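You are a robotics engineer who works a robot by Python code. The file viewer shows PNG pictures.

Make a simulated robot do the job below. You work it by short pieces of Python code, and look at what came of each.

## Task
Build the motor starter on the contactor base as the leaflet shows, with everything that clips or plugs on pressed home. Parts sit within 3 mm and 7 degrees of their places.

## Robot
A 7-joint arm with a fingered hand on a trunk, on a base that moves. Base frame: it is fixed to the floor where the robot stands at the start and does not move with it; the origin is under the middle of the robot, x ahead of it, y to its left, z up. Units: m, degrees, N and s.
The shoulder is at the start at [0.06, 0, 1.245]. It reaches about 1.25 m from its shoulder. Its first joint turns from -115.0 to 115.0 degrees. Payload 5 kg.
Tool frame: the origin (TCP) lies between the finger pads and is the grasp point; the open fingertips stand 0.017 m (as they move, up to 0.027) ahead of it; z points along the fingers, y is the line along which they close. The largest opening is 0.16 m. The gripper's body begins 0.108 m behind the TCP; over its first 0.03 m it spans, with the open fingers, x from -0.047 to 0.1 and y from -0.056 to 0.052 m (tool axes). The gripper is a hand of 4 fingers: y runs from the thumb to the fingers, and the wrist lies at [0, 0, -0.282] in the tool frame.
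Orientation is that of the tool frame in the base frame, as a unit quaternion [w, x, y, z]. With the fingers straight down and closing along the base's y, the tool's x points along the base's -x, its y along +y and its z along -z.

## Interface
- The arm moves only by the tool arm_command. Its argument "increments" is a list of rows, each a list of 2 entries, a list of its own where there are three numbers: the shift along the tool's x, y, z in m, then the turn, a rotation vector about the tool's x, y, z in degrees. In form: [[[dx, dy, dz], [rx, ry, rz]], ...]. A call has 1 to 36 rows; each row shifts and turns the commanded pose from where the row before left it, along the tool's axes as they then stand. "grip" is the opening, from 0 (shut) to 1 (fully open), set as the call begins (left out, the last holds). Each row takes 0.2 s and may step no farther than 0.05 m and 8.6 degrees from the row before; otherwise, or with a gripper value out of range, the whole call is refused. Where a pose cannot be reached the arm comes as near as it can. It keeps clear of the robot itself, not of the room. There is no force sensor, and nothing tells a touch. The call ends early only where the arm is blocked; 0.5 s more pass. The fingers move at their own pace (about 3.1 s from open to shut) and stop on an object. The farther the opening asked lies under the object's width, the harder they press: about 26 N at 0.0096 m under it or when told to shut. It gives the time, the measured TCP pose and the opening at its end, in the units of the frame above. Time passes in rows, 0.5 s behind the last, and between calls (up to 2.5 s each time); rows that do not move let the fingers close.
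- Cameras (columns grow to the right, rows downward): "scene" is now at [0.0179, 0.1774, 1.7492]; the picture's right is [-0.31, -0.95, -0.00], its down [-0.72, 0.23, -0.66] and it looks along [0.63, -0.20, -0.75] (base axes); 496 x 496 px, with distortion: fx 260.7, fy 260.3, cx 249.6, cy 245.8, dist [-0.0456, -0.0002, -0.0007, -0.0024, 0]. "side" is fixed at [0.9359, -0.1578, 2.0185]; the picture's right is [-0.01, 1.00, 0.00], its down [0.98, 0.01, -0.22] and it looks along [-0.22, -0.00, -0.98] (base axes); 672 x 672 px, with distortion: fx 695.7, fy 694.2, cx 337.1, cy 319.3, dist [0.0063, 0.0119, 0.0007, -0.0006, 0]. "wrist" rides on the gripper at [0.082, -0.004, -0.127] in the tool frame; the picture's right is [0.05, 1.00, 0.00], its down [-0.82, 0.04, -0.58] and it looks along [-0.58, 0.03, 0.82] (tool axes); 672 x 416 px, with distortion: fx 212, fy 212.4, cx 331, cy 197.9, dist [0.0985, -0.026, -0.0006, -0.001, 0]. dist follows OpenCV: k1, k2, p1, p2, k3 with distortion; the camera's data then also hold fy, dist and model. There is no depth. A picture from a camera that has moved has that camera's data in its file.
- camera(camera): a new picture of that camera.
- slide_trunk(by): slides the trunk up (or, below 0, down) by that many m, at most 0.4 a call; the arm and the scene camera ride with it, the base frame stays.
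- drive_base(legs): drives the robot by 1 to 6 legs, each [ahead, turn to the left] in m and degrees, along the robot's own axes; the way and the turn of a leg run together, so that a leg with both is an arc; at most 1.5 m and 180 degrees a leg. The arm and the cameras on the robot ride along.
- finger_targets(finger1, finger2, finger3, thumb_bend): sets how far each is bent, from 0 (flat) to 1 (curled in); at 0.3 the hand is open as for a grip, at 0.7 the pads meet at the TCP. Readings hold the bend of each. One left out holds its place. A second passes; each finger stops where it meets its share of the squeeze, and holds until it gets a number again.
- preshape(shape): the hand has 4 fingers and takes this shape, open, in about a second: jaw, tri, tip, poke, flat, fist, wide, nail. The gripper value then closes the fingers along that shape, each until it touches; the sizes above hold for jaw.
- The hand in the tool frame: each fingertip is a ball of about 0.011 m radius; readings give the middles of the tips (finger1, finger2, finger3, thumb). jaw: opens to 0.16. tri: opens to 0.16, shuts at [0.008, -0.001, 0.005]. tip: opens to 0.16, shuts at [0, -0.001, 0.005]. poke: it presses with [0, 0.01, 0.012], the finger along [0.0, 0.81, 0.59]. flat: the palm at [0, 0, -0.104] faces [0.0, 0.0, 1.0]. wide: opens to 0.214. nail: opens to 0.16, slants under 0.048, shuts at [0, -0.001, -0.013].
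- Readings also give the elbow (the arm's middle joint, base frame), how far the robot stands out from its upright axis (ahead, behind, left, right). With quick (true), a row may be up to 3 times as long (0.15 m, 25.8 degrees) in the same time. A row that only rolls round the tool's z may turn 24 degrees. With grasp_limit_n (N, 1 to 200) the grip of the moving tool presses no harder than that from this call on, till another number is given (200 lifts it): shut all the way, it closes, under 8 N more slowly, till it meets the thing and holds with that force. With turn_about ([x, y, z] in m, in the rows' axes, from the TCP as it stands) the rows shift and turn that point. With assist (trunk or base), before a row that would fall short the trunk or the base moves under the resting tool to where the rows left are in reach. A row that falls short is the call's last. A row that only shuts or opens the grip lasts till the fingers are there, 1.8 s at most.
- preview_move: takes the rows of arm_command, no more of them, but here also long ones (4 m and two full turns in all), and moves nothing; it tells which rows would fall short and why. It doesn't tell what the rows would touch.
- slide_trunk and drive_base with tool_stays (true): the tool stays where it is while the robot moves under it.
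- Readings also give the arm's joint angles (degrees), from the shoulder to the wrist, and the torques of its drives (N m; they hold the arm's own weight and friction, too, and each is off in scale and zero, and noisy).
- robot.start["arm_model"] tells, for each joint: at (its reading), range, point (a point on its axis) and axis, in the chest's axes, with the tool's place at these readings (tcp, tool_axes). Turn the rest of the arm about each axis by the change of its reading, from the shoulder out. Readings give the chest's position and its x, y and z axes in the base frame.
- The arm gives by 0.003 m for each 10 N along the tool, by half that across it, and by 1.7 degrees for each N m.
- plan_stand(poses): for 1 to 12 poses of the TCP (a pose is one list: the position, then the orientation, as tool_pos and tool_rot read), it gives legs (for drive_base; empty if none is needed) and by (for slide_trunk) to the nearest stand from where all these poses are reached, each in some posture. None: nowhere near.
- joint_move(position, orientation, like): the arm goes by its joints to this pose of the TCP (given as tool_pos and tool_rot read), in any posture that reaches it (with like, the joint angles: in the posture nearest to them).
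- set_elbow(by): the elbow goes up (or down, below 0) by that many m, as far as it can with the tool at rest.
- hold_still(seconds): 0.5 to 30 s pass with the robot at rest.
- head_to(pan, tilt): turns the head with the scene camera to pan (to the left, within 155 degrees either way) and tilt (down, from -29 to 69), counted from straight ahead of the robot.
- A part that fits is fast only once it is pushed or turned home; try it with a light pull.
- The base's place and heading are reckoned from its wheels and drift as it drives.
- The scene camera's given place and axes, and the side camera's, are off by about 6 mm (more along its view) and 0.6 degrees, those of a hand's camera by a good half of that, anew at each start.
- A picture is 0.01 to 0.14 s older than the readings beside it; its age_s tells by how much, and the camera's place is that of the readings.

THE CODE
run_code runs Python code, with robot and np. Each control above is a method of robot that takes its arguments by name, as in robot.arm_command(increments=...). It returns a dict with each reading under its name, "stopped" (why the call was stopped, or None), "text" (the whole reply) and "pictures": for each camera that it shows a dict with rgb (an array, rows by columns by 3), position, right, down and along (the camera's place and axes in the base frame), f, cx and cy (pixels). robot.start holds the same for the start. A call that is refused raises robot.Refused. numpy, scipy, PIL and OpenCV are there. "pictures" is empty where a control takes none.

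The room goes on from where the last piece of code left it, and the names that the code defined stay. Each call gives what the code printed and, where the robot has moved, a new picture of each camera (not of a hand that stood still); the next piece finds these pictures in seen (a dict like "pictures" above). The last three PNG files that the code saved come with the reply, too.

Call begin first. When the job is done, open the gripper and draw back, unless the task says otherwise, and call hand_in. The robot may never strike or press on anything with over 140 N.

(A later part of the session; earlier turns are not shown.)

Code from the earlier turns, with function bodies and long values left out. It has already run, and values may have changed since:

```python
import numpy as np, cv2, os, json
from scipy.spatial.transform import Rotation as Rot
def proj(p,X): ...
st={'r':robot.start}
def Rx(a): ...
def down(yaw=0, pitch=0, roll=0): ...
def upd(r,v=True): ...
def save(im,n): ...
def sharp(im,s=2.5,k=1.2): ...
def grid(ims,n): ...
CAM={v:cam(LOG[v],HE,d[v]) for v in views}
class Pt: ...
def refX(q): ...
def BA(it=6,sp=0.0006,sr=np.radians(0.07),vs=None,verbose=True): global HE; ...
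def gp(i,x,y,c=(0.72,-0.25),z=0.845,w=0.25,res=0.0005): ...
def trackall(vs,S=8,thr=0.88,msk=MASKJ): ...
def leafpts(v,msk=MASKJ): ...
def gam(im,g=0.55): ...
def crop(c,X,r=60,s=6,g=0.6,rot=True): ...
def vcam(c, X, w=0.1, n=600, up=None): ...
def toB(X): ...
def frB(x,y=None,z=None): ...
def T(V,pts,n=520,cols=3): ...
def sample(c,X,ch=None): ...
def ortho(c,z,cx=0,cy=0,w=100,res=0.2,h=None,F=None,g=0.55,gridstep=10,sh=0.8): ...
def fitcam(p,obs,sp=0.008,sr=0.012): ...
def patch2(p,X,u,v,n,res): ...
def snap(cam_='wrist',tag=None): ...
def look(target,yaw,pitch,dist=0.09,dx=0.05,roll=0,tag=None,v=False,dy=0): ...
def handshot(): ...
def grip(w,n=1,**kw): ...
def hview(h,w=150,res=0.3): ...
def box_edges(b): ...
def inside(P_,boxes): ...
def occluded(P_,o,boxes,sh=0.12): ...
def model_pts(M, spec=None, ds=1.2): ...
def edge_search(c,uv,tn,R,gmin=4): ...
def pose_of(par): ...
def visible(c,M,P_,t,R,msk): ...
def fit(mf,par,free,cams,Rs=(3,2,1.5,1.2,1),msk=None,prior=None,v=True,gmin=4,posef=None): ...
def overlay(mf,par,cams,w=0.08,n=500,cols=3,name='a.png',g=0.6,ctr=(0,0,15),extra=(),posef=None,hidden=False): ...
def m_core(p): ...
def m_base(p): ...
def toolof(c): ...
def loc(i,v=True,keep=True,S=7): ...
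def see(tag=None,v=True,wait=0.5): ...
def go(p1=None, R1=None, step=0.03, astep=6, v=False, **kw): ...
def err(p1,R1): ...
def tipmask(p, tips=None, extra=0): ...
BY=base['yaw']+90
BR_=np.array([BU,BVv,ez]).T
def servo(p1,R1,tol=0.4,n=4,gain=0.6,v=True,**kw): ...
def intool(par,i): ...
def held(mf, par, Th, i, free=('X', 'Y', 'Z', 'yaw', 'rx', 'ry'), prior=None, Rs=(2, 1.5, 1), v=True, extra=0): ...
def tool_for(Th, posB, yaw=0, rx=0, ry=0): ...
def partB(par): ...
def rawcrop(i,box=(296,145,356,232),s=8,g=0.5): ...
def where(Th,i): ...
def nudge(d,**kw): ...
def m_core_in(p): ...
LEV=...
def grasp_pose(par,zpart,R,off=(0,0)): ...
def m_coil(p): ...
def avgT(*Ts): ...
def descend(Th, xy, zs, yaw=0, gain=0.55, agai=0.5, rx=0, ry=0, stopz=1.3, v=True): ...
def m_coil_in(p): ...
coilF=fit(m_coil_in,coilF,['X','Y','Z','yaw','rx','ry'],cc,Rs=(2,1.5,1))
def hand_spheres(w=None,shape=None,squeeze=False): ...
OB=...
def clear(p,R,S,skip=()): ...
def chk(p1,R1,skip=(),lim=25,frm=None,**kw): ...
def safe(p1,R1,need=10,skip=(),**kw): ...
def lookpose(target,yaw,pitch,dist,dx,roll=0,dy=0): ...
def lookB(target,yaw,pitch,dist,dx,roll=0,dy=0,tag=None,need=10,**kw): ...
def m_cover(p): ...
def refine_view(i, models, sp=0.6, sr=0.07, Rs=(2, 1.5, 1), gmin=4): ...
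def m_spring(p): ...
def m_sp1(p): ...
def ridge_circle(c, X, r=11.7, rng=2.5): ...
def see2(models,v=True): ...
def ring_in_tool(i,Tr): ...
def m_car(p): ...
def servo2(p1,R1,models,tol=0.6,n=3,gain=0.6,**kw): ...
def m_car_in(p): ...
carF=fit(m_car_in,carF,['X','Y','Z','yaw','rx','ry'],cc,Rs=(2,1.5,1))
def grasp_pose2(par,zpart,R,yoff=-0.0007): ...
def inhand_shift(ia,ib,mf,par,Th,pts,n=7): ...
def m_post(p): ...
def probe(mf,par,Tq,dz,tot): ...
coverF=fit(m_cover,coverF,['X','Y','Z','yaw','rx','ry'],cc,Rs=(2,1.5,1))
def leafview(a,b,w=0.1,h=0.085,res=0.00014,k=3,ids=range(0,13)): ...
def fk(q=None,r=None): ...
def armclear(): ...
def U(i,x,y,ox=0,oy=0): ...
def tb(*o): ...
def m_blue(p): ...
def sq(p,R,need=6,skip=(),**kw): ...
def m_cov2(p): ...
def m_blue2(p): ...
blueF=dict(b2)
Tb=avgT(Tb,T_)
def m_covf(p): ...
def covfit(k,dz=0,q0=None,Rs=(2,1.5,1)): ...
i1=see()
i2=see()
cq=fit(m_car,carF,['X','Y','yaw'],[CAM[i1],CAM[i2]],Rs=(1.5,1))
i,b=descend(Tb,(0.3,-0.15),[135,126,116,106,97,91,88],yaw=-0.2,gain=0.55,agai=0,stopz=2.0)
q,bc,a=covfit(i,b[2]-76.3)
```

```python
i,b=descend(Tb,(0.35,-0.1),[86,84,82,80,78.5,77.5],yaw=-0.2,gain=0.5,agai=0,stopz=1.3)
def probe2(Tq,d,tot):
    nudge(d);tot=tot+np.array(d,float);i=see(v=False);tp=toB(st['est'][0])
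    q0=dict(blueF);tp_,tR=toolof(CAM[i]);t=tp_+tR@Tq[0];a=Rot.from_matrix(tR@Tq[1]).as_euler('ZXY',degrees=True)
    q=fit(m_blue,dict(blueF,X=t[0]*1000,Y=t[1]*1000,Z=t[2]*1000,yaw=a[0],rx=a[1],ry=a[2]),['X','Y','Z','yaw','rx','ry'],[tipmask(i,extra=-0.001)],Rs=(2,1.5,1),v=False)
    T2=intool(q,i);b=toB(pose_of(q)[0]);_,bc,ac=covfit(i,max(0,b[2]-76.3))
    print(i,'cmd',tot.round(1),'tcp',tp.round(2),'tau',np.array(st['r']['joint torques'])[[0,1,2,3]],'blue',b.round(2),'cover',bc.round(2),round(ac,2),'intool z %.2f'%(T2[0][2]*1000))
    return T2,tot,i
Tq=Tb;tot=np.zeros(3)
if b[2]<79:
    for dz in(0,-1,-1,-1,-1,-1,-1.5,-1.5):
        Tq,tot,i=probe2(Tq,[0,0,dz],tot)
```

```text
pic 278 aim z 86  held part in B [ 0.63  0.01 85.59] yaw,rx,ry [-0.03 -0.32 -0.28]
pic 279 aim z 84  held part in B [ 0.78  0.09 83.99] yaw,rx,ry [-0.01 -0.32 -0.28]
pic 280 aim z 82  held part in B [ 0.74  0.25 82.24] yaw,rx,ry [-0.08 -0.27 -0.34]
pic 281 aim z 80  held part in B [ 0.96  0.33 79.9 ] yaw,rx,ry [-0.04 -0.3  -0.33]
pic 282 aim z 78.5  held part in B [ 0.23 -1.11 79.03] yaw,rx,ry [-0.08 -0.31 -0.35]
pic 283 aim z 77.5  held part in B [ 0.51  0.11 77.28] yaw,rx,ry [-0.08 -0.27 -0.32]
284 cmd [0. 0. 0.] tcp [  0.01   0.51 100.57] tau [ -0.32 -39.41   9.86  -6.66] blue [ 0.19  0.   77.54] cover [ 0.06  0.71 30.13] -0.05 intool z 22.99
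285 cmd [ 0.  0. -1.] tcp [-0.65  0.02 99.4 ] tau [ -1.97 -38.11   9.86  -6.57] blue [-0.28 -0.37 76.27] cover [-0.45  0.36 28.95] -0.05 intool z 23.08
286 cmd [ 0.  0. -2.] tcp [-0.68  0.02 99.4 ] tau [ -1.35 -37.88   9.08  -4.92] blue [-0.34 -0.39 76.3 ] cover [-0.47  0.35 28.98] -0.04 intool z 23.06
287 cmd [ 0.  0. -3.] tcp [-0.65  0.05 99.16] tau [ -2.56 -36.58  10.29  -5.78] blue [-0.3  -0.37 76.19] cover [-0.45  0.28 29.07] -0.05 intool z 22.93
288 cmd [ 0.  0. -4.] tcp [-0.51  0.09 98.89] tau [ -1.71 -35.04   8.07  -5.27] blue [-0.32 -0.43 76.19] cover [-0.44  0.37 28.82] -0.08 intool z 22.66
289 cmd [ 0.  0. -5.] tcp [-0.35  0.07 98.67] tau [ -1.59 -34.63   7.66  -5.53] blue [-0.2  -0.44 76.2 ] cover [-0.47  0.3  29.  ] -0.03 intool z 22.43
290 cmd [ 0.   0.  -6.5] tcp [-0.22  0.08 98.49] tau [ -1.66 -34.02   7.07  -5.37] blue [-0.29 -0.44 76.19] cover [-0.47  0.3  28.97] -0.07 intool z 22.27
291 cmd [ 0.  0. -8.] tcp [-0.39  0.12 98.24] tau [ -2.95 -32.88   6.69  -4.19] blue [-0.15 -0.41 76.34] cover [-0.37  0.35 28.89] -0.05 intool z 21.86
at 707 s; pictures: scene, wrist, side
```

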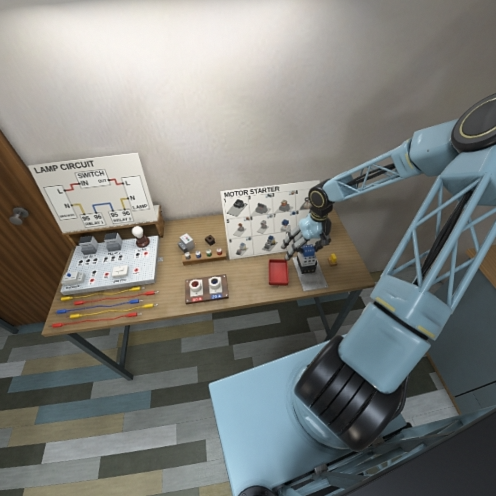

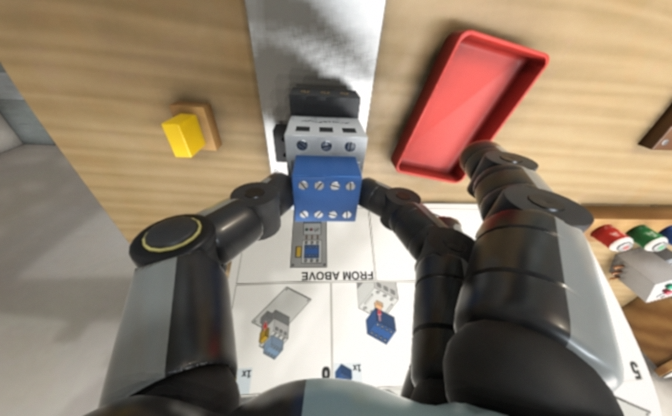

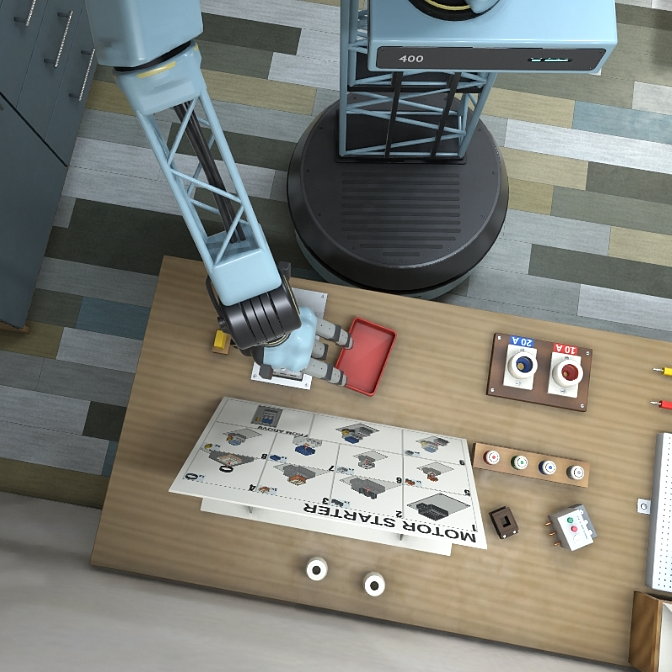

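```python
grip(0.0,2,grasp_limit_n=26)
for dz in(-3,-3):
    Tq,tot,i=probe2(Tq,[0,0,dz],tot)
for dz in(5,5,2,1,1,1,1):
    Tq,tot,i=probe2(Tq,[0,0,dz],tot)
```

```text
w 0.0389 [[0.0308, 0.0946, 0.004], [0.0002, 0.0289, 0.0065], [-0.03, 0.0955, 0.004], [-0.0006, -0.032, 0.0028]] None
292 cmd [  0.   0. -11.] tcp [-0.57  0.29 97.65] tau [ -2.83 -29.73   5.53  -3.34] blue [-0.23 -0.23 75.94] cover [-0.43  0.55 28.65] -0.05 intool z 21.67
293 cmd [  0.   0. -14.] tcp [-0.43  0.24 97.28] tau [ -2.52 -26.88   3.51  -1.61] blue [-0.19 -0.28 76.04] cover [-0.44  0.38 29.01] -0.12 intool z 21.20
294 cmd [ 0.  0. -9.] tcp [-0.47  0.2  97.75] tau [ -2.66 -30.55   6.35  -3.61] blue [-0.33 -0.33 76.02] cover [-0.48  0.37 29.02] -0.05 intool z 21.69
295 cmd [ 0.  0. -4.] tcp [-0.68  0.18 98.34] tau [ -2.92 -35.66   8.81  -4.82] blue [-0.3  -0.41 76.37] cover [-0.44  0.44 28.82] -0.05 intool z 21.93
296 cmd [ 0.  0. -2.] tcp [-0.85  0.08 98.69] tau [ -2.86 -37.81  10.61  -5.73] blue [-0.37 -0.48 76.4 ] cover [-0.53  0.29 29.05] -0.08 intool z 22.25
297 cmd [ 0.  0. -1.] tcp [-0.53  0.32 99.19] tau [ -1.6  -38.37  10.72  -6.95] blue [-0.14 -0.23 76.61] cover [-0.28  0.42 29.4 ] -0.23 intool z 22.54
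298 cmd [0. 0. 0.] tcp [-0.49  0.27 99.21] tau [ -1.68 -39.35  10.34  -6.06] blue [-0.09 -0.24 76.57] cover [-0.29  0.36 29.48] -0.17 intool z 22.60
299 cmd [0. 0. 1.] tcp [ -1.02  -0.38 100.5 ] tau [ -2.52 -38.02  10.08  -5.71] blue [-0.54 -0.67 77.63] cover [-0.65  0.14 30.37] -0.08 intool z 22.83
300 cmd [0. 0. 2.] tcp [ -1.02  -0.14 102.18] tau [ -1.4  -38.47   9.86  -7.3 ] blue [-0.86 -0.45 79.31] cover [-1.06  0.26 32.17] 0.03 intool z 22.84
at 716 s; pictures: scene, wrist, side
```

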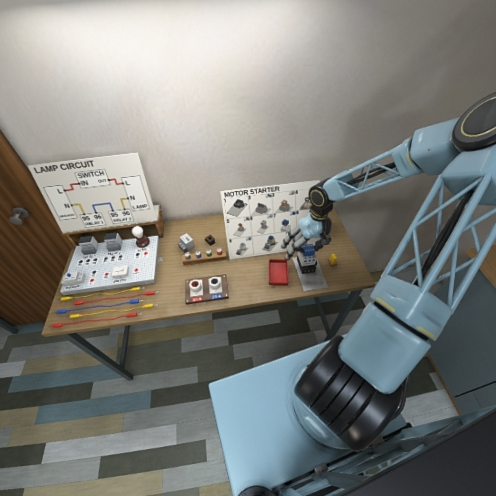

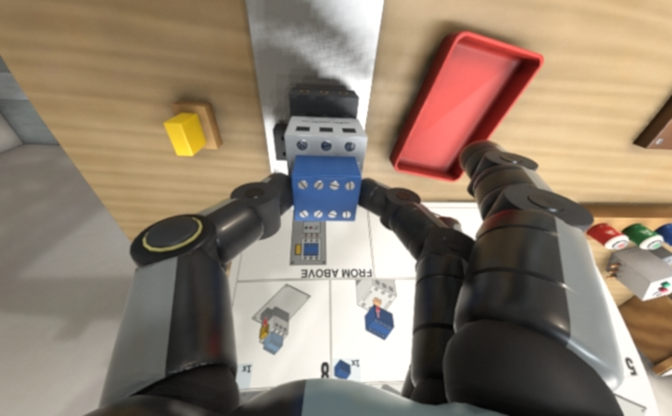

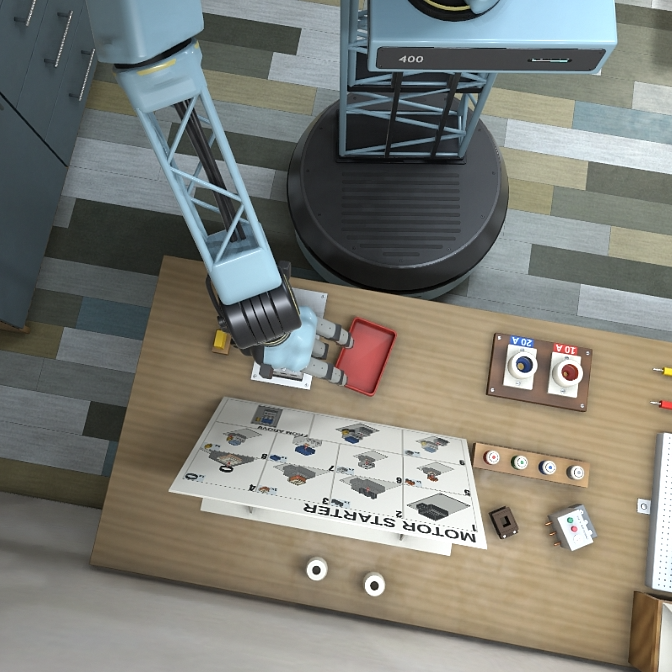

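```python
for d in([0.6,0.3,-1],[0.3,0,-1],[0,0,-1],[0,0,-1]):
    Tq,tot,i=probe2(Tq,d,tot)
grip(0.047,3);grip(0.076,4);i=see();q,bc,a=covfit(i);print(bc,a)
OB['blue']=((0,0,91),(22,19,15),0);OB['base']=((0,0,38),(29,33,38),0);OB['sock']=((38,0,9),(10,16,9.5),0);OB['front']=((0,-41,15),(29,8,15.3),0)
Rc0=down(BY-0.2,0)@Rx(1.6*LEV);pg=grasp_pose(dict(coverF,X=q['X'],Y=q['Y']),30,Rc0)+BR_@np.array([0,-0.6,0])/1000;print(toB(pg),chk(pg,Rc0))
```

```text
301 cmd [0.6 0.3 1. ] tcp [ -0.32   0.58 101.42] tau [ -2.26 -39.67   9.28  -6.48] blue [-0.17  0.26 78.6 ] cover [-0.36  1.   31.49] 0.06 intool z 22.78
302 cmd [0.9 0.3 0. ] tcp [ -0.08   0.81 100.49] tau [ -0.88 -38.56  10.68  -7.34] blue [ 0.12  0.34 77.83] cover [-0.08  1.03 30.57] -0.11 intool z 22.63
303 cmd [ 0.9  0.3 -1. ] tcp [ 0.07 -0.   99.04] tau [ -1.59 -38.63   9.9   -6.1 ] blue [ 0.27 -0.43 76.39] cover [ 0.07  0.42 28.84] -0.04 intool z 22.61
304 cmd [ 0.9  0.3 -2. ] tcp [ 0.17  0.02 98.99] tau [ -1.53 -39.27  10.32  -6.46] blue [ 0.25 -0.51 76.53] cover [ 0.06  0.29 29.15] -0.01 intool z 22.42
w 0.0467 [[0.03, 0.1234, -0.0129], [0.0004, 0.0341, 0.0062], [-0.0299, 0.1221, -0.012], [0.0005, -0.0361, 0.0031]] None
w 0.0748 [[0.0301, 0.1247, -0.0148], [0.0002, 0.0488, 0.0066], [-0.0302, 0.125, -0.0145], [-0.0008, -0.0499, 0.0042]] None
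pic 305 n 50 / 50 med 0.09 d [0.6 0.2 0.2] sd [0.08 0.12 0.15] tcp B [ 0.12  0.09 98.85]
[-0.1912  0.3627 28.867 ] 0.1682419537103499
[ 0.1229 -0.2481 65.7067] {'base': (8, 2), 'blue': (15, 2)}
at 723 s; pictures: scene, wrist, side
```

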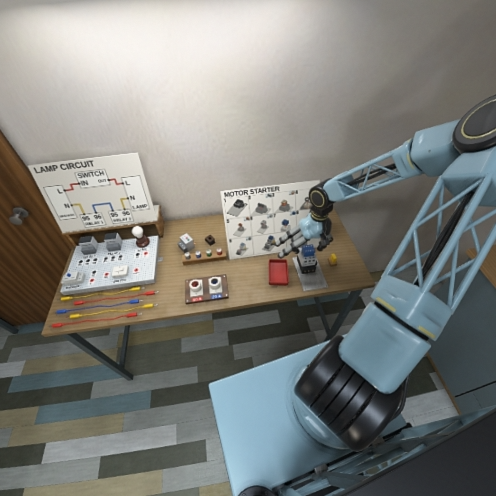

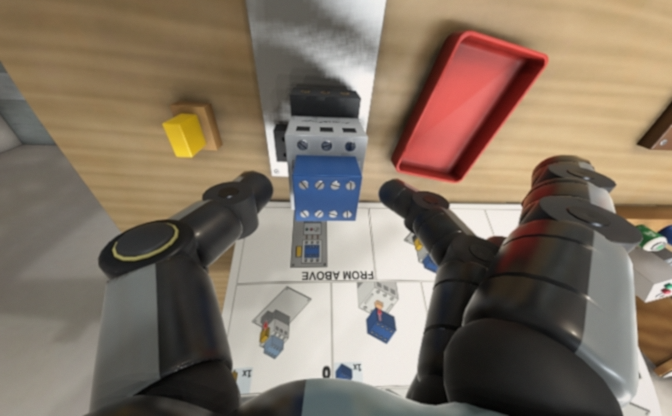

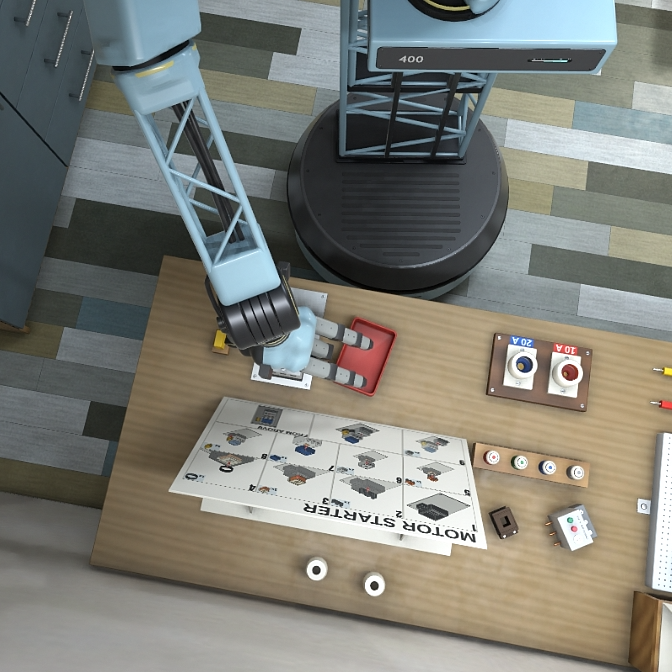

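```python
servo(pg+[0,0,0.012],Rc0,tol=0.7,n=2);servo(pg,Rc0,tol=0.5,n=3)
def probe3(d,tot):
    if np.any(d): nudge(d)
    tot=tot+np.array(d,float);i=see(v=False);tp=toB(st['est'][0])
    q=fit(m_blue,blueF,['X','Y','Z','yaw','rx','ry'],[tipmask(i,extra=-0.001)],Rs=(3,2,1.5,1),v=False)
    b=toB(pose_of(q)[0]);_,bc,ac=covfit(i,max(0,b[2]-76.3))
    print(i,'cmd',tot.round(1),'tcp',tp.round(2),'tau2',st['r']['joint torques'][1],'blue',b.round(2),'cover',bc.round(2),round(ac,2),'tcp-blue %.2f'%(tp[2]-b[2]))
    return tot,i
tot=np.zeros(3);tot,i=probe3([0,0,0],tot)
grip(0.062,2);grip(0.0,3,grasp_limit_n=26);upd(robot.hold_still(seconds=1),False)
for dz in(0,-1.5,-1.5,-1.5,-1.5,-2,-2,-2):
    tot,i=probe3([0,0,dz],tot)
```

```text
pic 306   err B mm [-0.97 -0.06 -1.54] deg [ 0.16 -0.09 -0.14]
pic 307   err B mm [-0.79  0.07 -0.62] deg [ 0.14 -0.08 -0.12]
pic 308   err B mm [1.27 0.91 0.88] deg [-0.36 -0.   -0.11]
pic 309   err B mm [ 0.35 -0.27  0.37] deg [ 0.06 -0.08 -0.08]
310 cmd [0. 0. 0.] tcp [ 0.43 -0.52 66.04] tau2 -39.32 blue [ 0.01 -0.78 76.94] cover [-0.12  0.21 29.64] 0.16 tcp-blue -10.90
w 0.0632 [[0.0303, 0.1234, -0.0141], [-0.0004, 0.0417, 0.0062], [-0.0294, 0.1235, -0.013], [0.0008, -0.0443, 0.0036]] None
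w 0.0522 [[0.0292, 0.0967, 0.0041], [0.0, 0.0354, 0.0059], [-0.0301, 0.096, 0.0039], [0.0003, -0.0389, 0.0037]] None
311 cmd [0. 0. 0.] tcp [ 0.32 -0.37 65.61] tau2 -40.75 blue [ 0.09 -0.7  76.91] cover [ 0.07  0.34 29.68] -0.03 tcp-blue -11.30
312 cmd [ 0.   0.  -1.5] tcp [ 0.35 -0.52 65.08] tau2 -37.28 blue [ 0.02 -0.78 76.52] cover [ 0.04  0.26 29.43] -0.07 tcp-blue -11.44
313 cmd [ 0.  0. -3.] tcp [ 0.4  -0.39 65.02] tau2 -38.16 blue [ 0.06 -0.68 76.5 ] cover [ 0.09  0.37 29.3 ] -0.05 tcp-blue -11.48
314 cmd [ 0.   0.  -4.5] tcp [ 0.27 -0.04 64.89] tau2 -35.77 blue [-0.11 -0.36 76.61] cover [-0.1   0.67 29.49] -0.01 tcp-blue -11.71
315 cmd [ 0.  0. -6.] tcp [ 0.24 -0.07 64.84] tau2 -34.99 blue [-0.06 -0.45 76.7 ] cover [-0.09  0.63 29.54] -0.02 tcp-blue -11.86
316 cmd [ 0.  0. -8.] tcp [ 0.24 -0.04 64.52] tau2 -32.31 blue [-0.06 -0.41 76.69] cover [-0.08  0.65 29.53] -0.01 tcp-blue -12.16
317 cmd [  0.   0. -10.] tcp [ 0.44  0.   64.15] tau2 -29.82 blue [-0.07 -0.39 76.63] cover [-0.09  0.62 29.78] 0.0 tcp-blue -12.48
318 cmd [  0.   0. -12.] tcp [ 0.54  0.02 63.91] tau2 -29.32 blue [-0.04 -0.3  76.59] cover [-0.09  0.63 29.72] -0.05 tcp-blue -12.68
at 740 s; pictures: scene, wrist, side
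```

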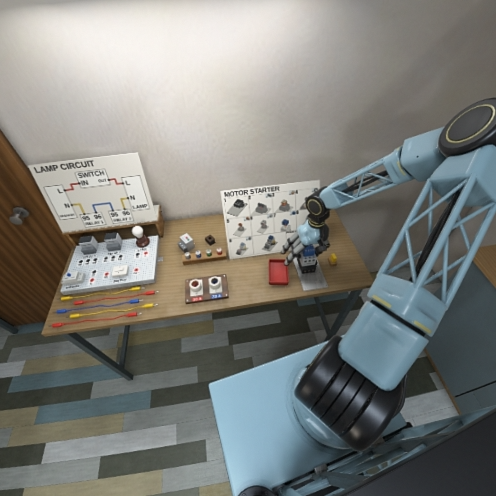

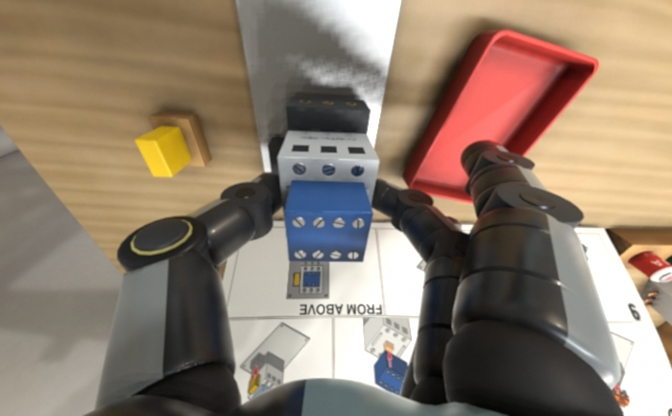

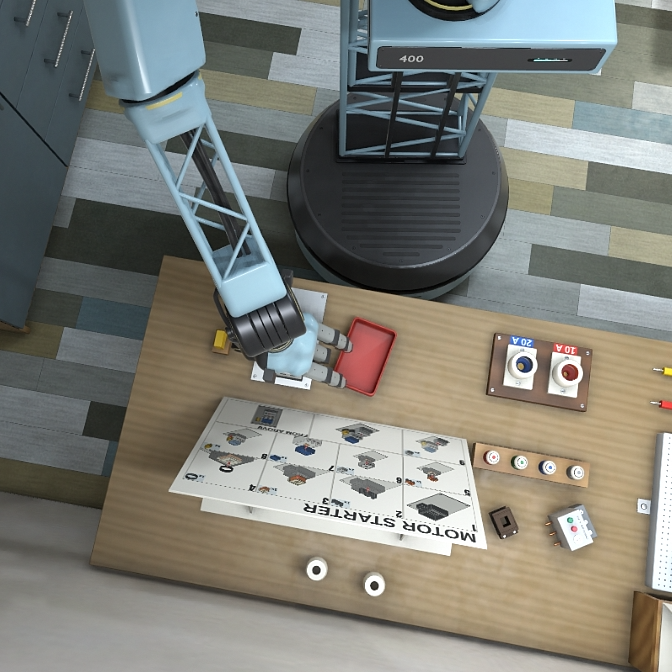

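```python
for dz in(6,4,2,1,1,1,1):
    tot,i=probe3([0,0,dz],tot)
```

```text
319 cmd [ 0.  0. -6.] tcp [ 0.53  0.01 64.48] tau2 -34.27 blue [-0.06 -0.33 76.66] cover [-0.06  0.69 29.66] -0.06 tcp-blue -12.17
320 cmd [ 0.  0. -2.] tcp [ 0.37 -0.1  64.95] tau2 -38.65 blue [-0.11 -0.4  76.67] cover [-0.13  0.6  29.57] -0.03 tcp-blue -11.72
321 cmd [0. 0. 0.] tcp [ 0.35 -0.05 65.2 ] tau2 -41.4 blue [-0.14 -0.37 76.68] cover [-0.11  0.64 29.59] -0.06 tcp-blue -11.48
322 cmd [0. 0. 1.] tcp [ 0.35 -0.12 65.43] tau2 -42.24 blue [-0.07 -0.44 76.72] cover [-0.14  0.57 29.56] -0.04 tcp-blue -11.29
323 cmd [0. 0. 2.] tcp [ 0.43 -0.05 65.61] tau2 -43.34 blue [-0.03 -0.37 76.66] cover [-0.09  0.66 29.4 ] -0.03 tcp-blue -11.05
324 cmd [0. 0. 3.] tcp [ 0.48 -0.   65.84] tau2 -45.11 blue [-0.06 -0.37 76.67] cover [-0.14  0.64 29.53] -0.01 tcp-blue -10.82
325 cmd [0. 0. 4.] tcp [ 0.5   0.   65.83] tau2 -45.25 blue [-0.02 -0.36 76.63] cover [-0.14  0.62 29.58] 0.02 tcp-blue -10.79
at 747 s; pictures: scene, wrist, side
```

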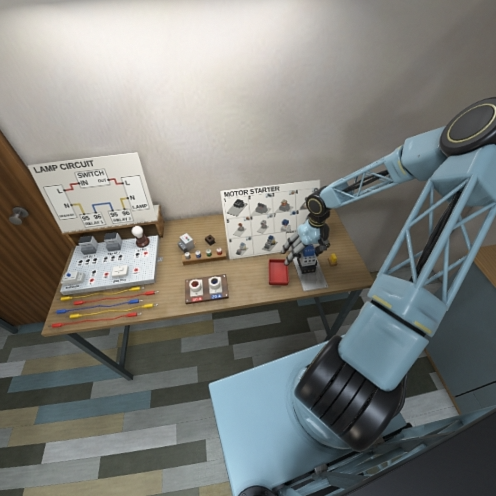

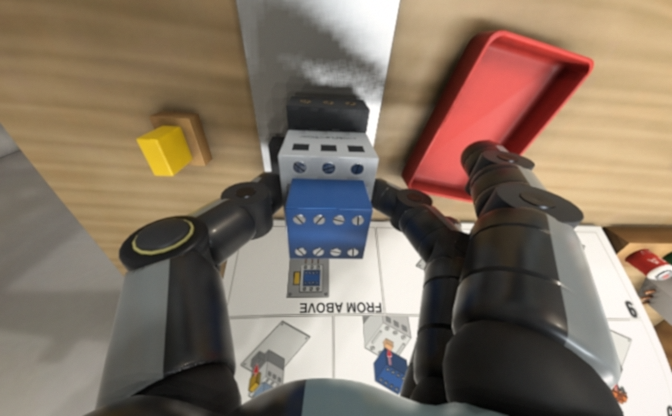

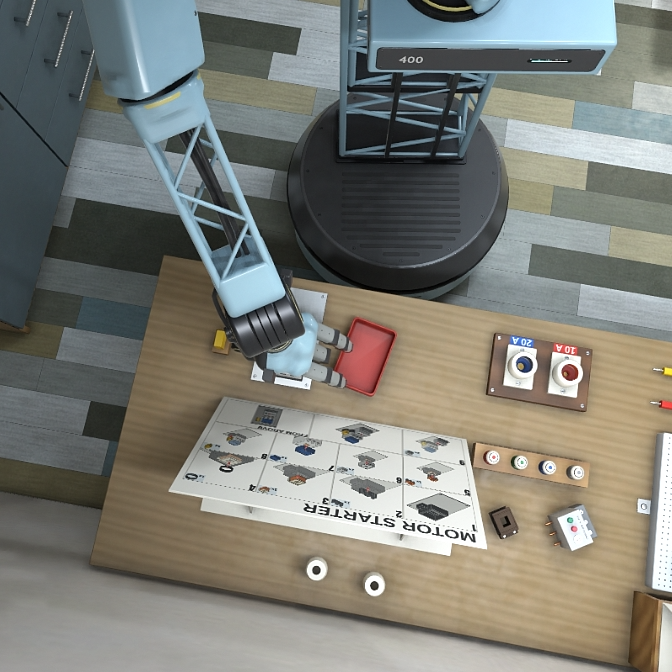

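```python
for dz in(-3,-2):
    tot,i=probe3([0,0,dz],tot)
grip(0.062,3);grip(0.076,3);tot,i=probe3([0,0,0],tot)
Rb=down(BY-0.3,0)@Rx(1.9*LEV);pg=grasp_pose(blueF,19,Rb)+BR_@np.array([0.1,0,0])/1000
nudge([0,0,25],step=0.008);servo(pg,Rb,tol=0.45,n=4)
grip(0.047,3);tot=np.zeros(3);tot,i=probe3([0,0,0],tot)
grip(0.0,3,grasp_limit_n=14);upd(robot.hold_still(seconds=1),False)
for dz in(0,1,1,1):
    tot,i=probe3([0,0,dz],tot)
```

```text
326 cmd [0. 0. 1.] tcp [ 0.32 -0.04 65.69] tau2 -42.95 blue [-0.03 -0.44 76.77] cover [-0.11  0.6  29.54] -0.05 tcp-blue -11.08
327 cmd [ 0.  0. -1.] tcp [ 0.25 -0.21 65.33] tau2 -37.93 blue [-0.2  -0.45 76.69] cover [-0.15  0.58 29.51] -0.06 tcp-blue -11.37
w 0.0618 [[0.0295, 0.1233, -0.0136], [-0.0001, 0.0412, 0.0062], [-0.0294, 0.1232, -0.0127], [-0.0001, -0.0426, 0.0042]] None
w 0.0748 [[0.0296, 0.1238, -0.0158], [0.0, 0.0485, 0.0065], [-0.0293, 0.1216, -0.0124], [0.0, -0.0505, 0.0037]] None
328 cmd [ 0.  0. -1.] tcp [-0.03 -1.13 64.52] tau2 -39.88 blue [ 0.16 -0.3  76.69] cover [ 0.09  0.66 29.59] 0.06 tcp-blue -12.17
pic 329   err B mm [-0.57  1.    0.81] deg [ 0.24  0.15 -0.  ]
pic 330   err B mm [-0.57  1.08 -0.24] deg [-0.33  0.23 -0.04]
pic 331   err B mm [ 0.41 -0.05 -0.43] deg [-0.29  0.23 -0.02]
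w 0.0482 [[0.0301, 0.1197, -0.0106], [-0.0002, 0.0349, 0.0064], [-0.0295, 0.125, -0.0148], [0.0003, -0.0364, 0.0039]] None
332 cmd [0. 0. 0.] tcp [ 0.97 -0.31 99.88] tau2 -39.0 blue [ 0.24 -0.13 76.51] cover [-0.08  0.63 29.19] -0.07 tcp-blue 23.37
w 0.0391 [[0.0303, 0.1024, 0.0007], [-0.0008, 0.0302, 0.006], [-0.0294, 0.1025, 0.0015], [-0.0002, -0.0311, 0.0047]] None
333 cmd [0. 0. 0.] tcp [ 0.82 -0.3  99.53] tau2 -39.46 blue [ 0.38 -0.21 76.72] cover [ 0.08  0.58 29.33] -0.29 tcp-blue 22.82
334 cmd [0. 0. 1.] tcp [ 0.8  -0.27 99.82] tau2 -40.54 blue [ 0.29 -0.14 76.52] cover [ 0.08  0.64 29.12] -0.27 tcp-blue 23.30
335 cmd [0. 0. 2.] tcp [ 0.75 -0.21 99.8 ] tau2 -41.69 blue [ 0.23 -0.11 76.54] cover [ 0.04  0.68 29.09] -0.23 tcp-blue 23.26
336 cmd [0. 0. 3.] tcp [  1.08  -0.16 102.59] tau2 -38.44 blue [ 0.62 -0.01 79.63] cover [ 0.09  0.52 29.23] -0.01 tcp-blue 22.96
at 765 s; pictures: scene, wrist, side
```

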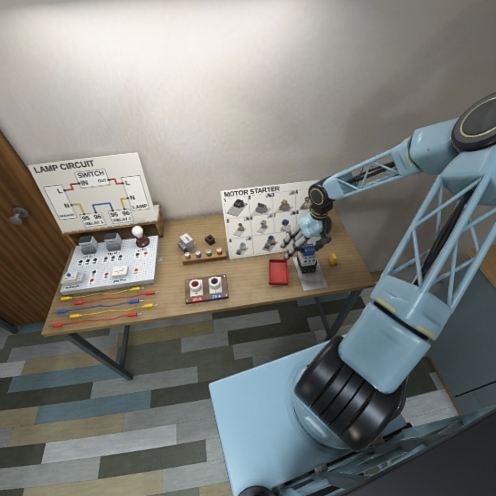

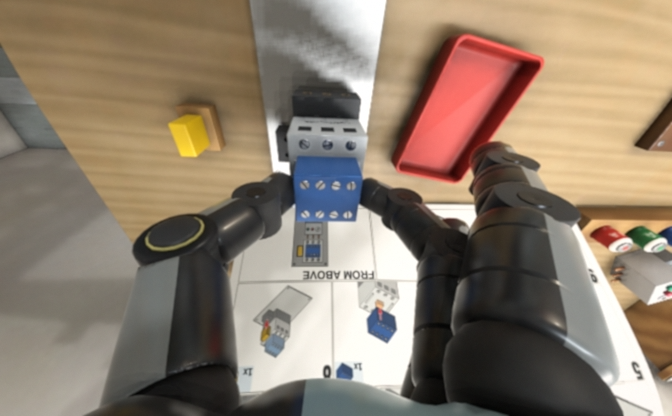

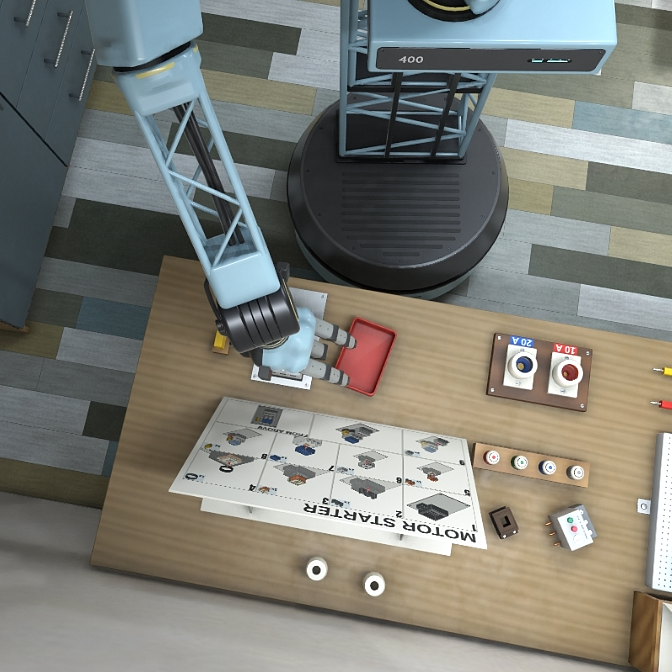

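```python
for d in([-0.2,0,-1.5],[0,0,-1.5],[0,0,-1],[0,0,-1],[0,0,-1],[0,0,-1],[0,0,-1],[0,0,-1],[0,0,-1]):
    tot,i=probe3(d,tot)
```

```text
337 cmd [-0.2  0.   1.5] tcp [  1.11   0.   101.03] tau2 -39.18 blue [ 0.67  0.21 78.06] cover [ 0.06  0.64 29.11] -0.02 tcp-blue 22.97
338 cmd [-0.2  0.   0. ] tcp [ 1.02 -0.44 99.73] tau2 -39.29 blue [ 0.66 -0.28 76.84] cover [ 0.05  0.46 29.56] -0.22 tcp-blue 22.88
339 cmd [-0.2  0.  -1. ] tcp [ 1.13 -0.32 99.32] tau2 -38.12 blue [ 0.8  -0.22 76.72] cover [ 0.11  0.6  29.29] -0.18 tcp-blue 22.59
340 cmd [-0.2  0.  -2. ] tcp [ 1.16 -0.49 98.86] tau2 -35.81 blue [ 0.72 -0.2  76.38] cover [ 0.09  0.73 29.04] -0.04 tcp-blue 22.48
341 cmd [-0.2  0.  -3. ] tcp [ 1.16 -0.5  98.87] tau2 -36.76 blue [ 0.72 -0.14 76.35] cover [ 0.09  0.69 29.13] -0.03 tcp-blue 22.52
342 cmd [-0.2  0.  -4. ] tcp [ 1.19 -0.59 98.67] tau2 -34.17 blue [ 0.71 -0.39 76.54] cover [ 0.09  0.59 29.28] -0.07 tcp-blue 22.13
343 cmd [-0.2  0.  -5. ] tcp [ 0.92 -0.42 98.48] tau2 -35.03 blue [ 0.55 -0.26 76.43] cover [ 0.01  0.69 28.91] -0.06 tcp-blue 22.05
344 cmd [-0.2  0.  -6. ] tcp [ 1.18 -0.41 98.1 ] tau2 -33.6 blue [ 0.52 -0.24 76.28] cover [-0.08  0.51 29.34] -0.12 tcp-blue 21.83
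345 cmd [-0.2  0.  -7. ] tcp [ 1.39 -0.41 97.99] tau2 -32.14 blue [ 0.54 -0.25 76.34] cover [-0.08  0.51 29.31] -0.1 tcp-blue 21.65
at 774 s; pictures: scene, wrist, side
```

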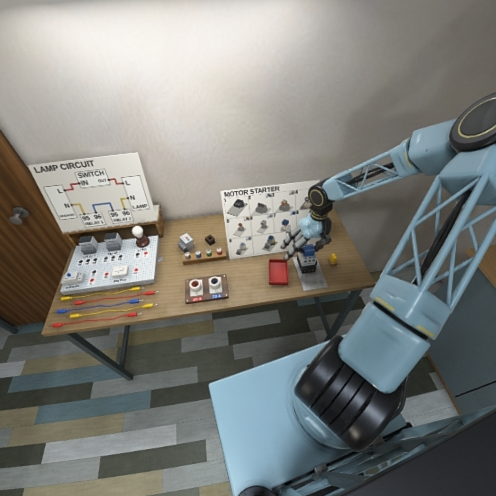

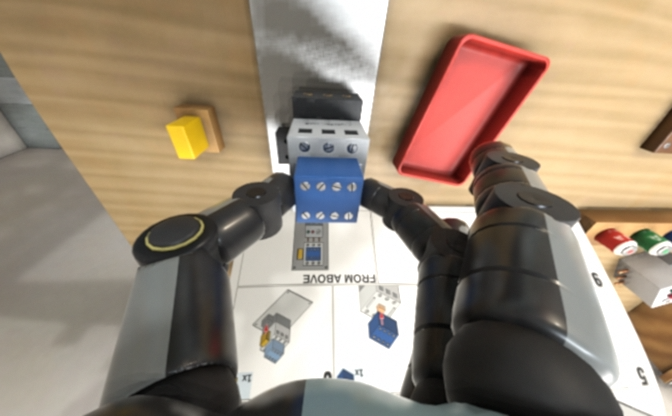

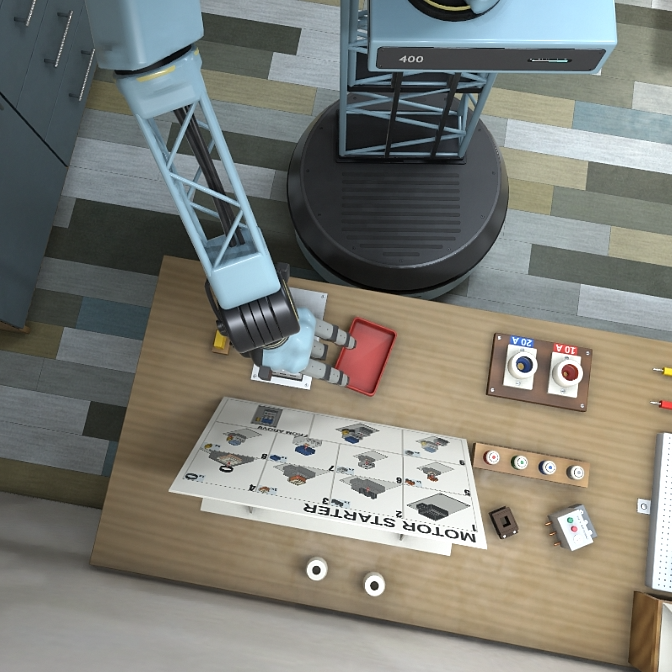

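```python
grip(0.0,2,grasp_limit_n=22)
for d in([0,0,-1.5],[0,0,-1.5]):
    tot,i=probe3(d,tot)
for d in([0,0,4],[0,0,3],[0,0,2],[0,0,1],[0,0,0.7],[0,0,0.6]):
    tot,i=probe3(d,tot)
```

```text
w 0.0406 [[0.0296, 0.1003, 0.0028], [0.0001, 0.0301, 0.0055], [-0.0301, 0.0988, 0.0027], [-0.0001, -0.0304, 0.0037]] None
346 cmd [-0.2  0.  -8.5] tcp [ 1.28 -0.26 97.38] tau2 -31.66 blue [ 0.51 -0.17 76.44] cover [-0.02  0.61 29.23] -0.14 tcp-blue 20.94
347 cmd [ -0.2   0.  -10. ] tcp [ 1.41 -0.3  97.16] tau2 -30.78 blue [ 0.51 -0.21 76.47] cover [-0.    0.58 29.28] -0.14 tcp-blue 20.69
348 cmd [-0.2  0.  -6. ] tcp [ 1.2  -0.31 97.64] tau2 -33.66 blue [ 0.54 -0.24 76.6 ] cover [-0.05  0.52 29.44] -0.19 tcp-blue 21.04
349 cmd [-0.2  0.  -3. ] tcp [ 1.23 -0.4  97.95] tau2 -36.64 blue [ 0.62 -0.23 76.34] cover [ 0.07  0.51 29.37] -0.12 tcp-blue 21.61
350 cmd [-0.2  0.  -1. ] tcp [ 1.1  -1.14 98.11] tau2 -38.08 blue [ 0.7  -0.99 76.46] cover [-0.01  0.67 29.27] -0.08 tcp-blue 21.65
351 cmd [-0.2  0.   0. ] tcp [ 1.22 -1.1  99.02] tau2 -39.03 blue [ 0.75 -0.9  77.16] cover [ 0.1   0.63 29.41] -0.13 tcp-blue 21.85
352 cmd [-0.2  0.   0.7] tcp [ 1.29 -0.98 99.82] tau2 -39.18 blue [ 0.78 -0.86 78.04] cover [ 0.17  0.63 29.08] -0.12 tcp-blue 21.77
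353 cmd [-0.2  0.   1.3] tcp [  1.24  -0.83 100.59] tau2 -38.96 blue [ 0.76 -0.61 78.62] cover [-0.02  0.71 29.02] -0.17 tcp-blue 21.97
at 782 s; pictures: scene, wrist, side
```

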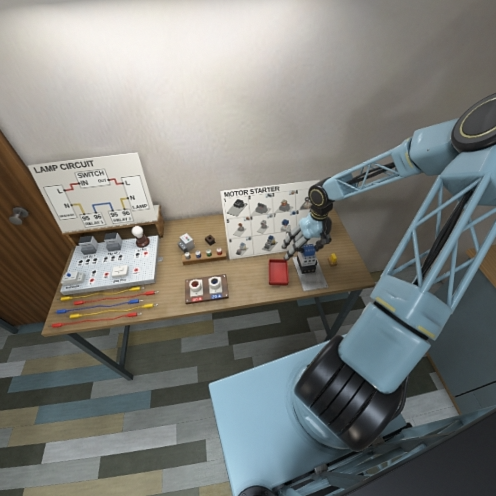

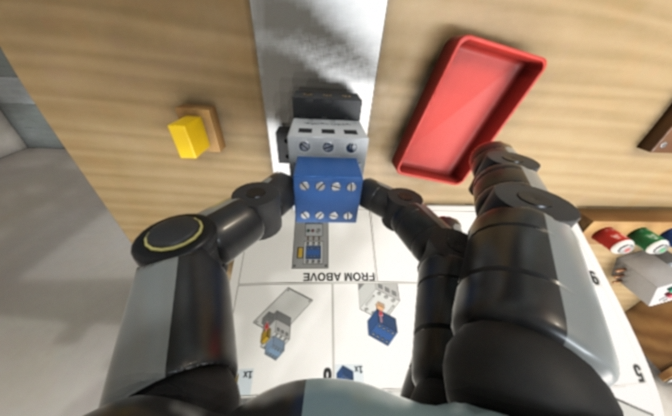

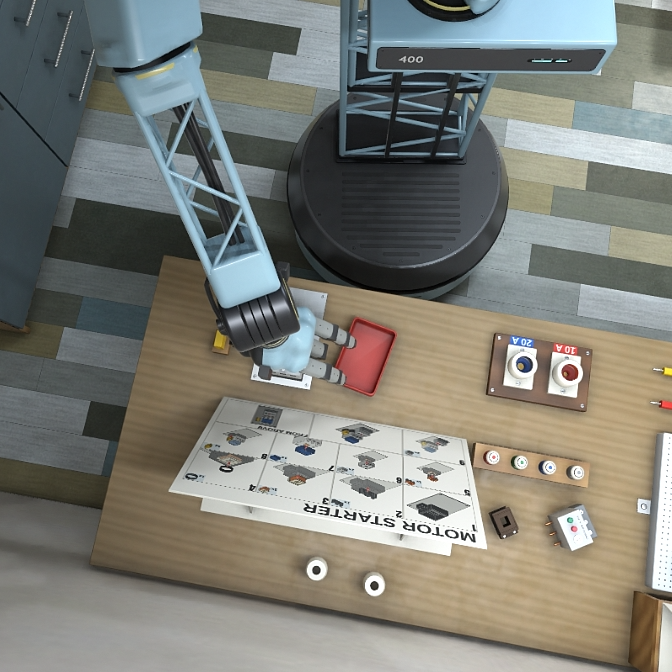

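```python
q=fit(m_blue,dict(blueF,Z=blueF['Z']+2.3),['X','Y','Z','yaw','rx','ry'],[tipmask(i,extra=-0.001)],Rs=(3,2,1.5,1));partB(q);Tb=intool(q,i)
i,b=descend(Tb,(0.3,-0.15),[84,96],yaw=-0.2,gain=0.5,agai=0,stopz=5);q2,Tb=held(m_blue,blueF,Tb,i);partB(q2);print(covfit(i)[1:])
i,b=descend(Tb,(0.3,-0.15),[90,86,83,80.5,78.5,77],yaw=-0.3,gain=0.45,agai=0.3,stopz=1.5)
tot=np.zeros(3)
for d in([0,0,-1],[0,0,-1],[0,0,-1],[0,0,-1],[0,0,-1],[0,0,-1.5],[0,0,-1.5]):
    tot,i=probe3(d,tot)
```

```text
X=760.06(0.14) Y=-242.85(0.12) Z=905.24(0.18) yaw=-99.41(0.18) rx=0.07(0.20) ry=-0.68(0.27)
  res [(336, 0.18)]
  part in B [ 0.76 -0.62 78.64] yaw,rx,ry [-0.3   0.07 -0.68]
pic 354 aim z 84  held part in B [-0.11 -0.24 84.05] yaw,rx,ry [-0.29  0.15 -0.67]
pic 355 aim z 96  held part in B [ 0.71 -0.7  96.78] yaw,rx,ry [-0.25  0.12 -0.65]
X=760.09(0.15) Y=-242.76(0.13) Z=923.22(0.20) yaw=-99.47(0.19) rx=0.08(0.21) ry=-0.63(0.29)
  res [(319, 0.2)]
  in tool [-0.39 -0.26 22.12] moved [-0.1   0.04  0.16] [-0.02  0.04  0.12] w 0.041
  part in B [ 0.67 -0.6  96.62] yaw,rx,ry [-0.36  0.08 -0.63]
(array([ 0.0212,  0.6041, 29.3697]), -0.09489556949434075)
pic 356 aim z 90  held part in B [ 0.29  0.83 89.58] yaw,rx,ry [-0.38  0.06 -0.64]
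pic 357 aim z 86  held part in B [ 0.33  0.06 86.13] yaw,rx,ry [-0.39  0.13 -0.64]
pic 358 aim z 83  held part in B [ 0.62  0.17 82.84] yaw,rx,ry [-0.35  0.19 -0.18]
pic 359 aim z 80.5  held part in B [ 0.65  0.16 80.61] yaw,rx,ry [-0.38  0.17 -0.2 ]
pic 360 aim z 78.5  held part in B [ 0.73 -0.59 78.89] yaw,rx,ry [-0.37  0.13 -0.17]
pic 361 aim z 77  held part in B [ 0.1  -0.31 76.55] yaw,rx,ry [-0.37  0.17 -0.24]
362 cmd [ 0.  0. -1.] tcp [ 0.87 -0.55 98.32] tau2 -38.87 blue [-0.2  -0.41 76.36] cover [-0.12  0.61 29.11] -0.21 tcp-blue 21.96
363 cmd [ 0.  0. -2.] tcp [ 1.11 -0.32 98.31] tau2 -36.33 blue [ 0.16 -0.15 76.44] cover [-0.15  0.56 29.37] -0.17 tcp-blue 21.87
364 cmd [ 0.  0. -3.] tcp [ 1.36 -0.29 97.98] tau2 -35.43 blue [ 0.2  -0.1  76.16] cover [-0.09  0.6  29.23] -0.11 tcp-blue 21.82
365 cmd [ 0.  0. -4.] tcp [ 1.33 -0.25 97.9 ] tau2 -35.04 blue [ 0.21 -0.06 76.14] cover [-0.04  0.61 29.24] -0.09 tcp-blue 21.76
366 cmd [ 0.  0. -5.] tcp [ 1.39 -0.24 97.78] tau2 -35.51 blue [ 0.23 -0.06 76.12] cover [-0.06  0.61 29.27] -0.15 tcp-blue 21.66
367 cmd [ 0.   0.  -6.5] tcp [ 1.37 -0.25 97.67] tau2 -32.59 blue [ 0.25 -0.12 76.29] cover [-0.01  0.58 29.27] -0.1 tcp-blue 21.38
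368 cmd [ 0.  0. -8.] tcp [ 1.37 -0.2  97.18] tau2 -30.97 blue [ 0.2  -0.07 76.07] cover [ 0.    0.65 29.08] -0.14 tcp-blue 21.11
at 798 s; pictures: scene, wrist, side
```

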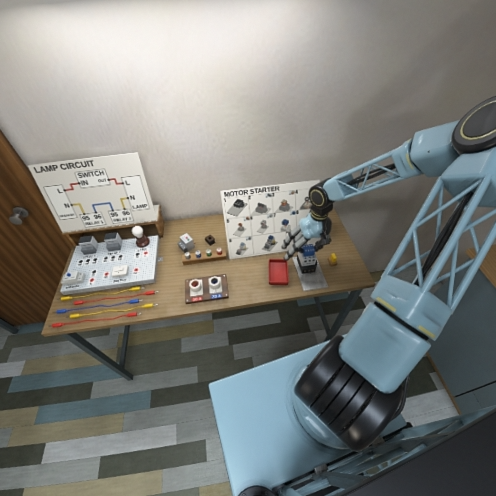

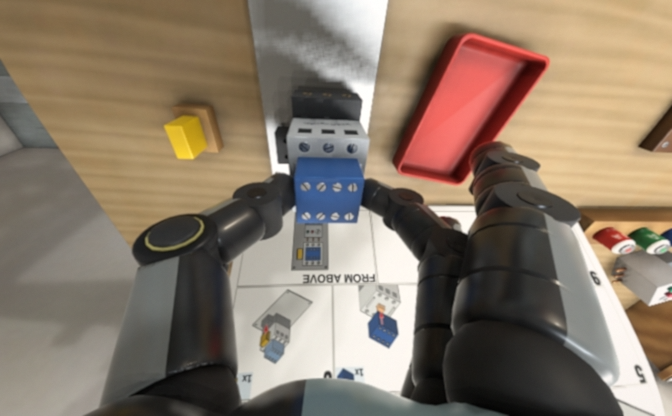

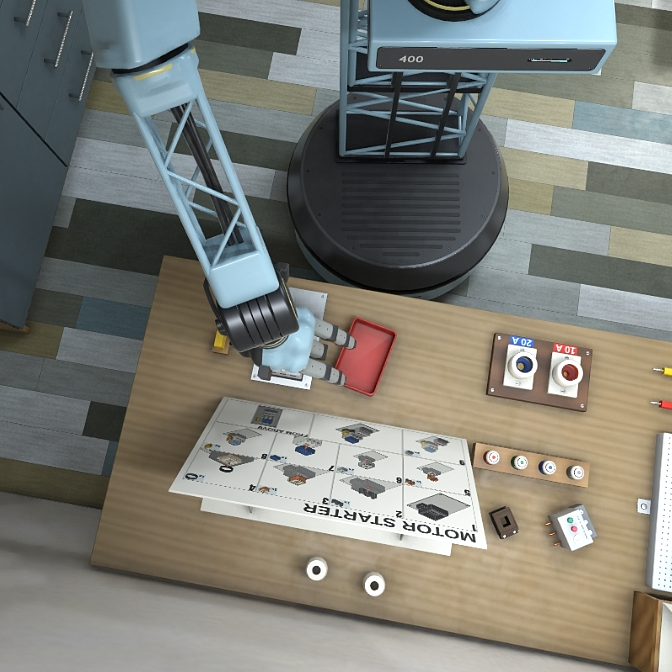

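```python
for d in([0,0,4],[0,0,2.5],[0,0,1],[0,0,0.7],[0,0,0.6]):
    tot,i=probe3(d,tot)
```

```text
369 cmd [ 0.  0. -4.] tcp [ 1.3  -0.22 97.64] tau2 -34.32 blue [ 0.21 -0.04 76.05] cover [-0.04  0.64 29.14] -0.14 tcp-blue 21.59
370 cmd [ 0.   0.  -1.5] tcp [ 1.29 -0.25 98.31] tau2 -36.45 blue [ 0.32 -0.14 76.53] cover [ 0.01  0.49 29.63] -0.09 tcp-blue 21.78
371 cmd [ 0.   0.  -0.5] tcp [ 1.24 -0.26 98.47] tau2 -37.24 blue [ 0.36 -0.22 76.65] cover [ 0.    0.51 29.58] -0.07 tcp-blue 21.82
372 cmd [0.  0.  0.2] tcp [ 1.19 -0.23 98.62] tau2 -38.99 blue [ 0.47 -0.2  76.77] cover [ 0.1   0.61 29.3 ] -0.07 tcp-blue 21.85
373 cmd [0.  0.  0.8] tcp [ 1.19 -0.23 98.62] tau2 -39.06 blue [ 0.45 -0.17 76.71] cover [ 0.12  0.61 29.31] -0.08 tcp-blue 21.91
at 802 s; pictures: scene, wrist, side
```

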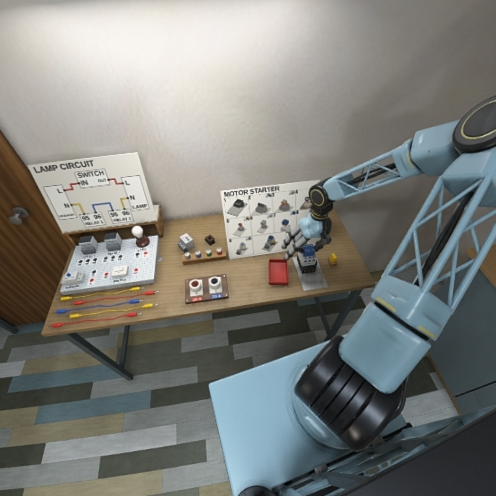

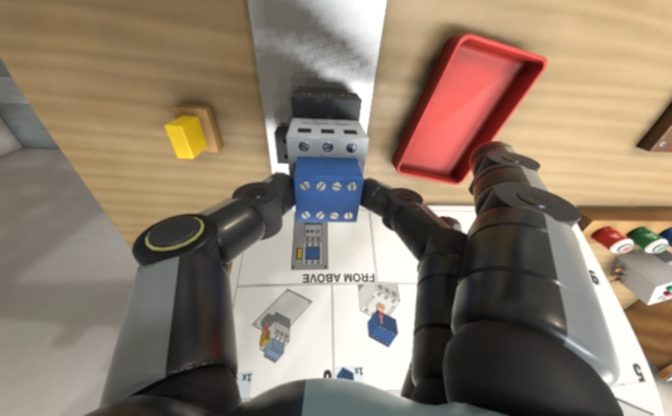

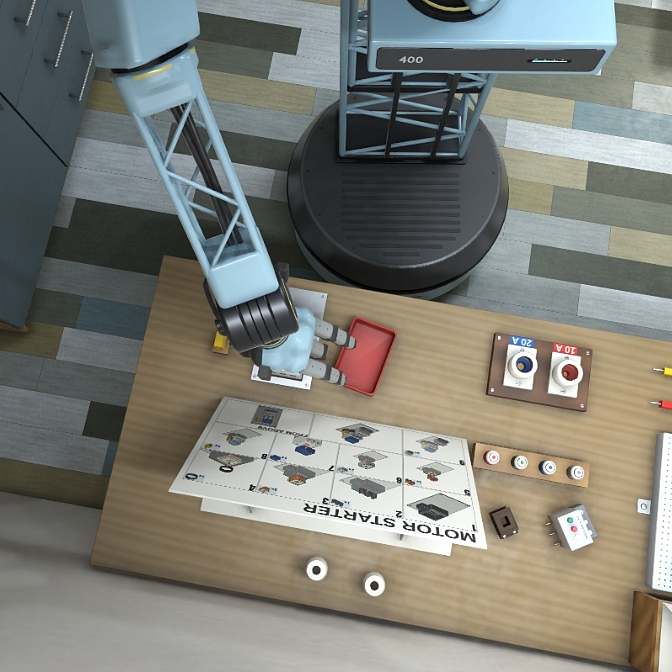

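```python
for d in([0,0,0.7],[0,0,0.7]):
    tot,i=probe3(d,tot)
    print([upd(robot.hold_still(seconds=0.5),False)['joint torques'][1] for k in range(2)])
```

```text
374 cmd [0.  0.  1.5] tcp [ 0.98 -0.23 98.82] tau2 -40.1 blue [ 0.4  -0.14 76.5 ] cover [ 0.07  0.57 29.44] -0.13 tcp-blue 22.32
[-40.38, -40.29]
375 cmd [0.  0.  2.2] tcp [ 0.98 -0.23 98.82] tau2 -40.27 blue [ 0.36 -0.12 76.52] cover [ 0.05  0.56 29.47] -0.11 tcp-blue 22.30
[-39.71, -39.23]
at 806 s; pictures: scene, wrist, side
```

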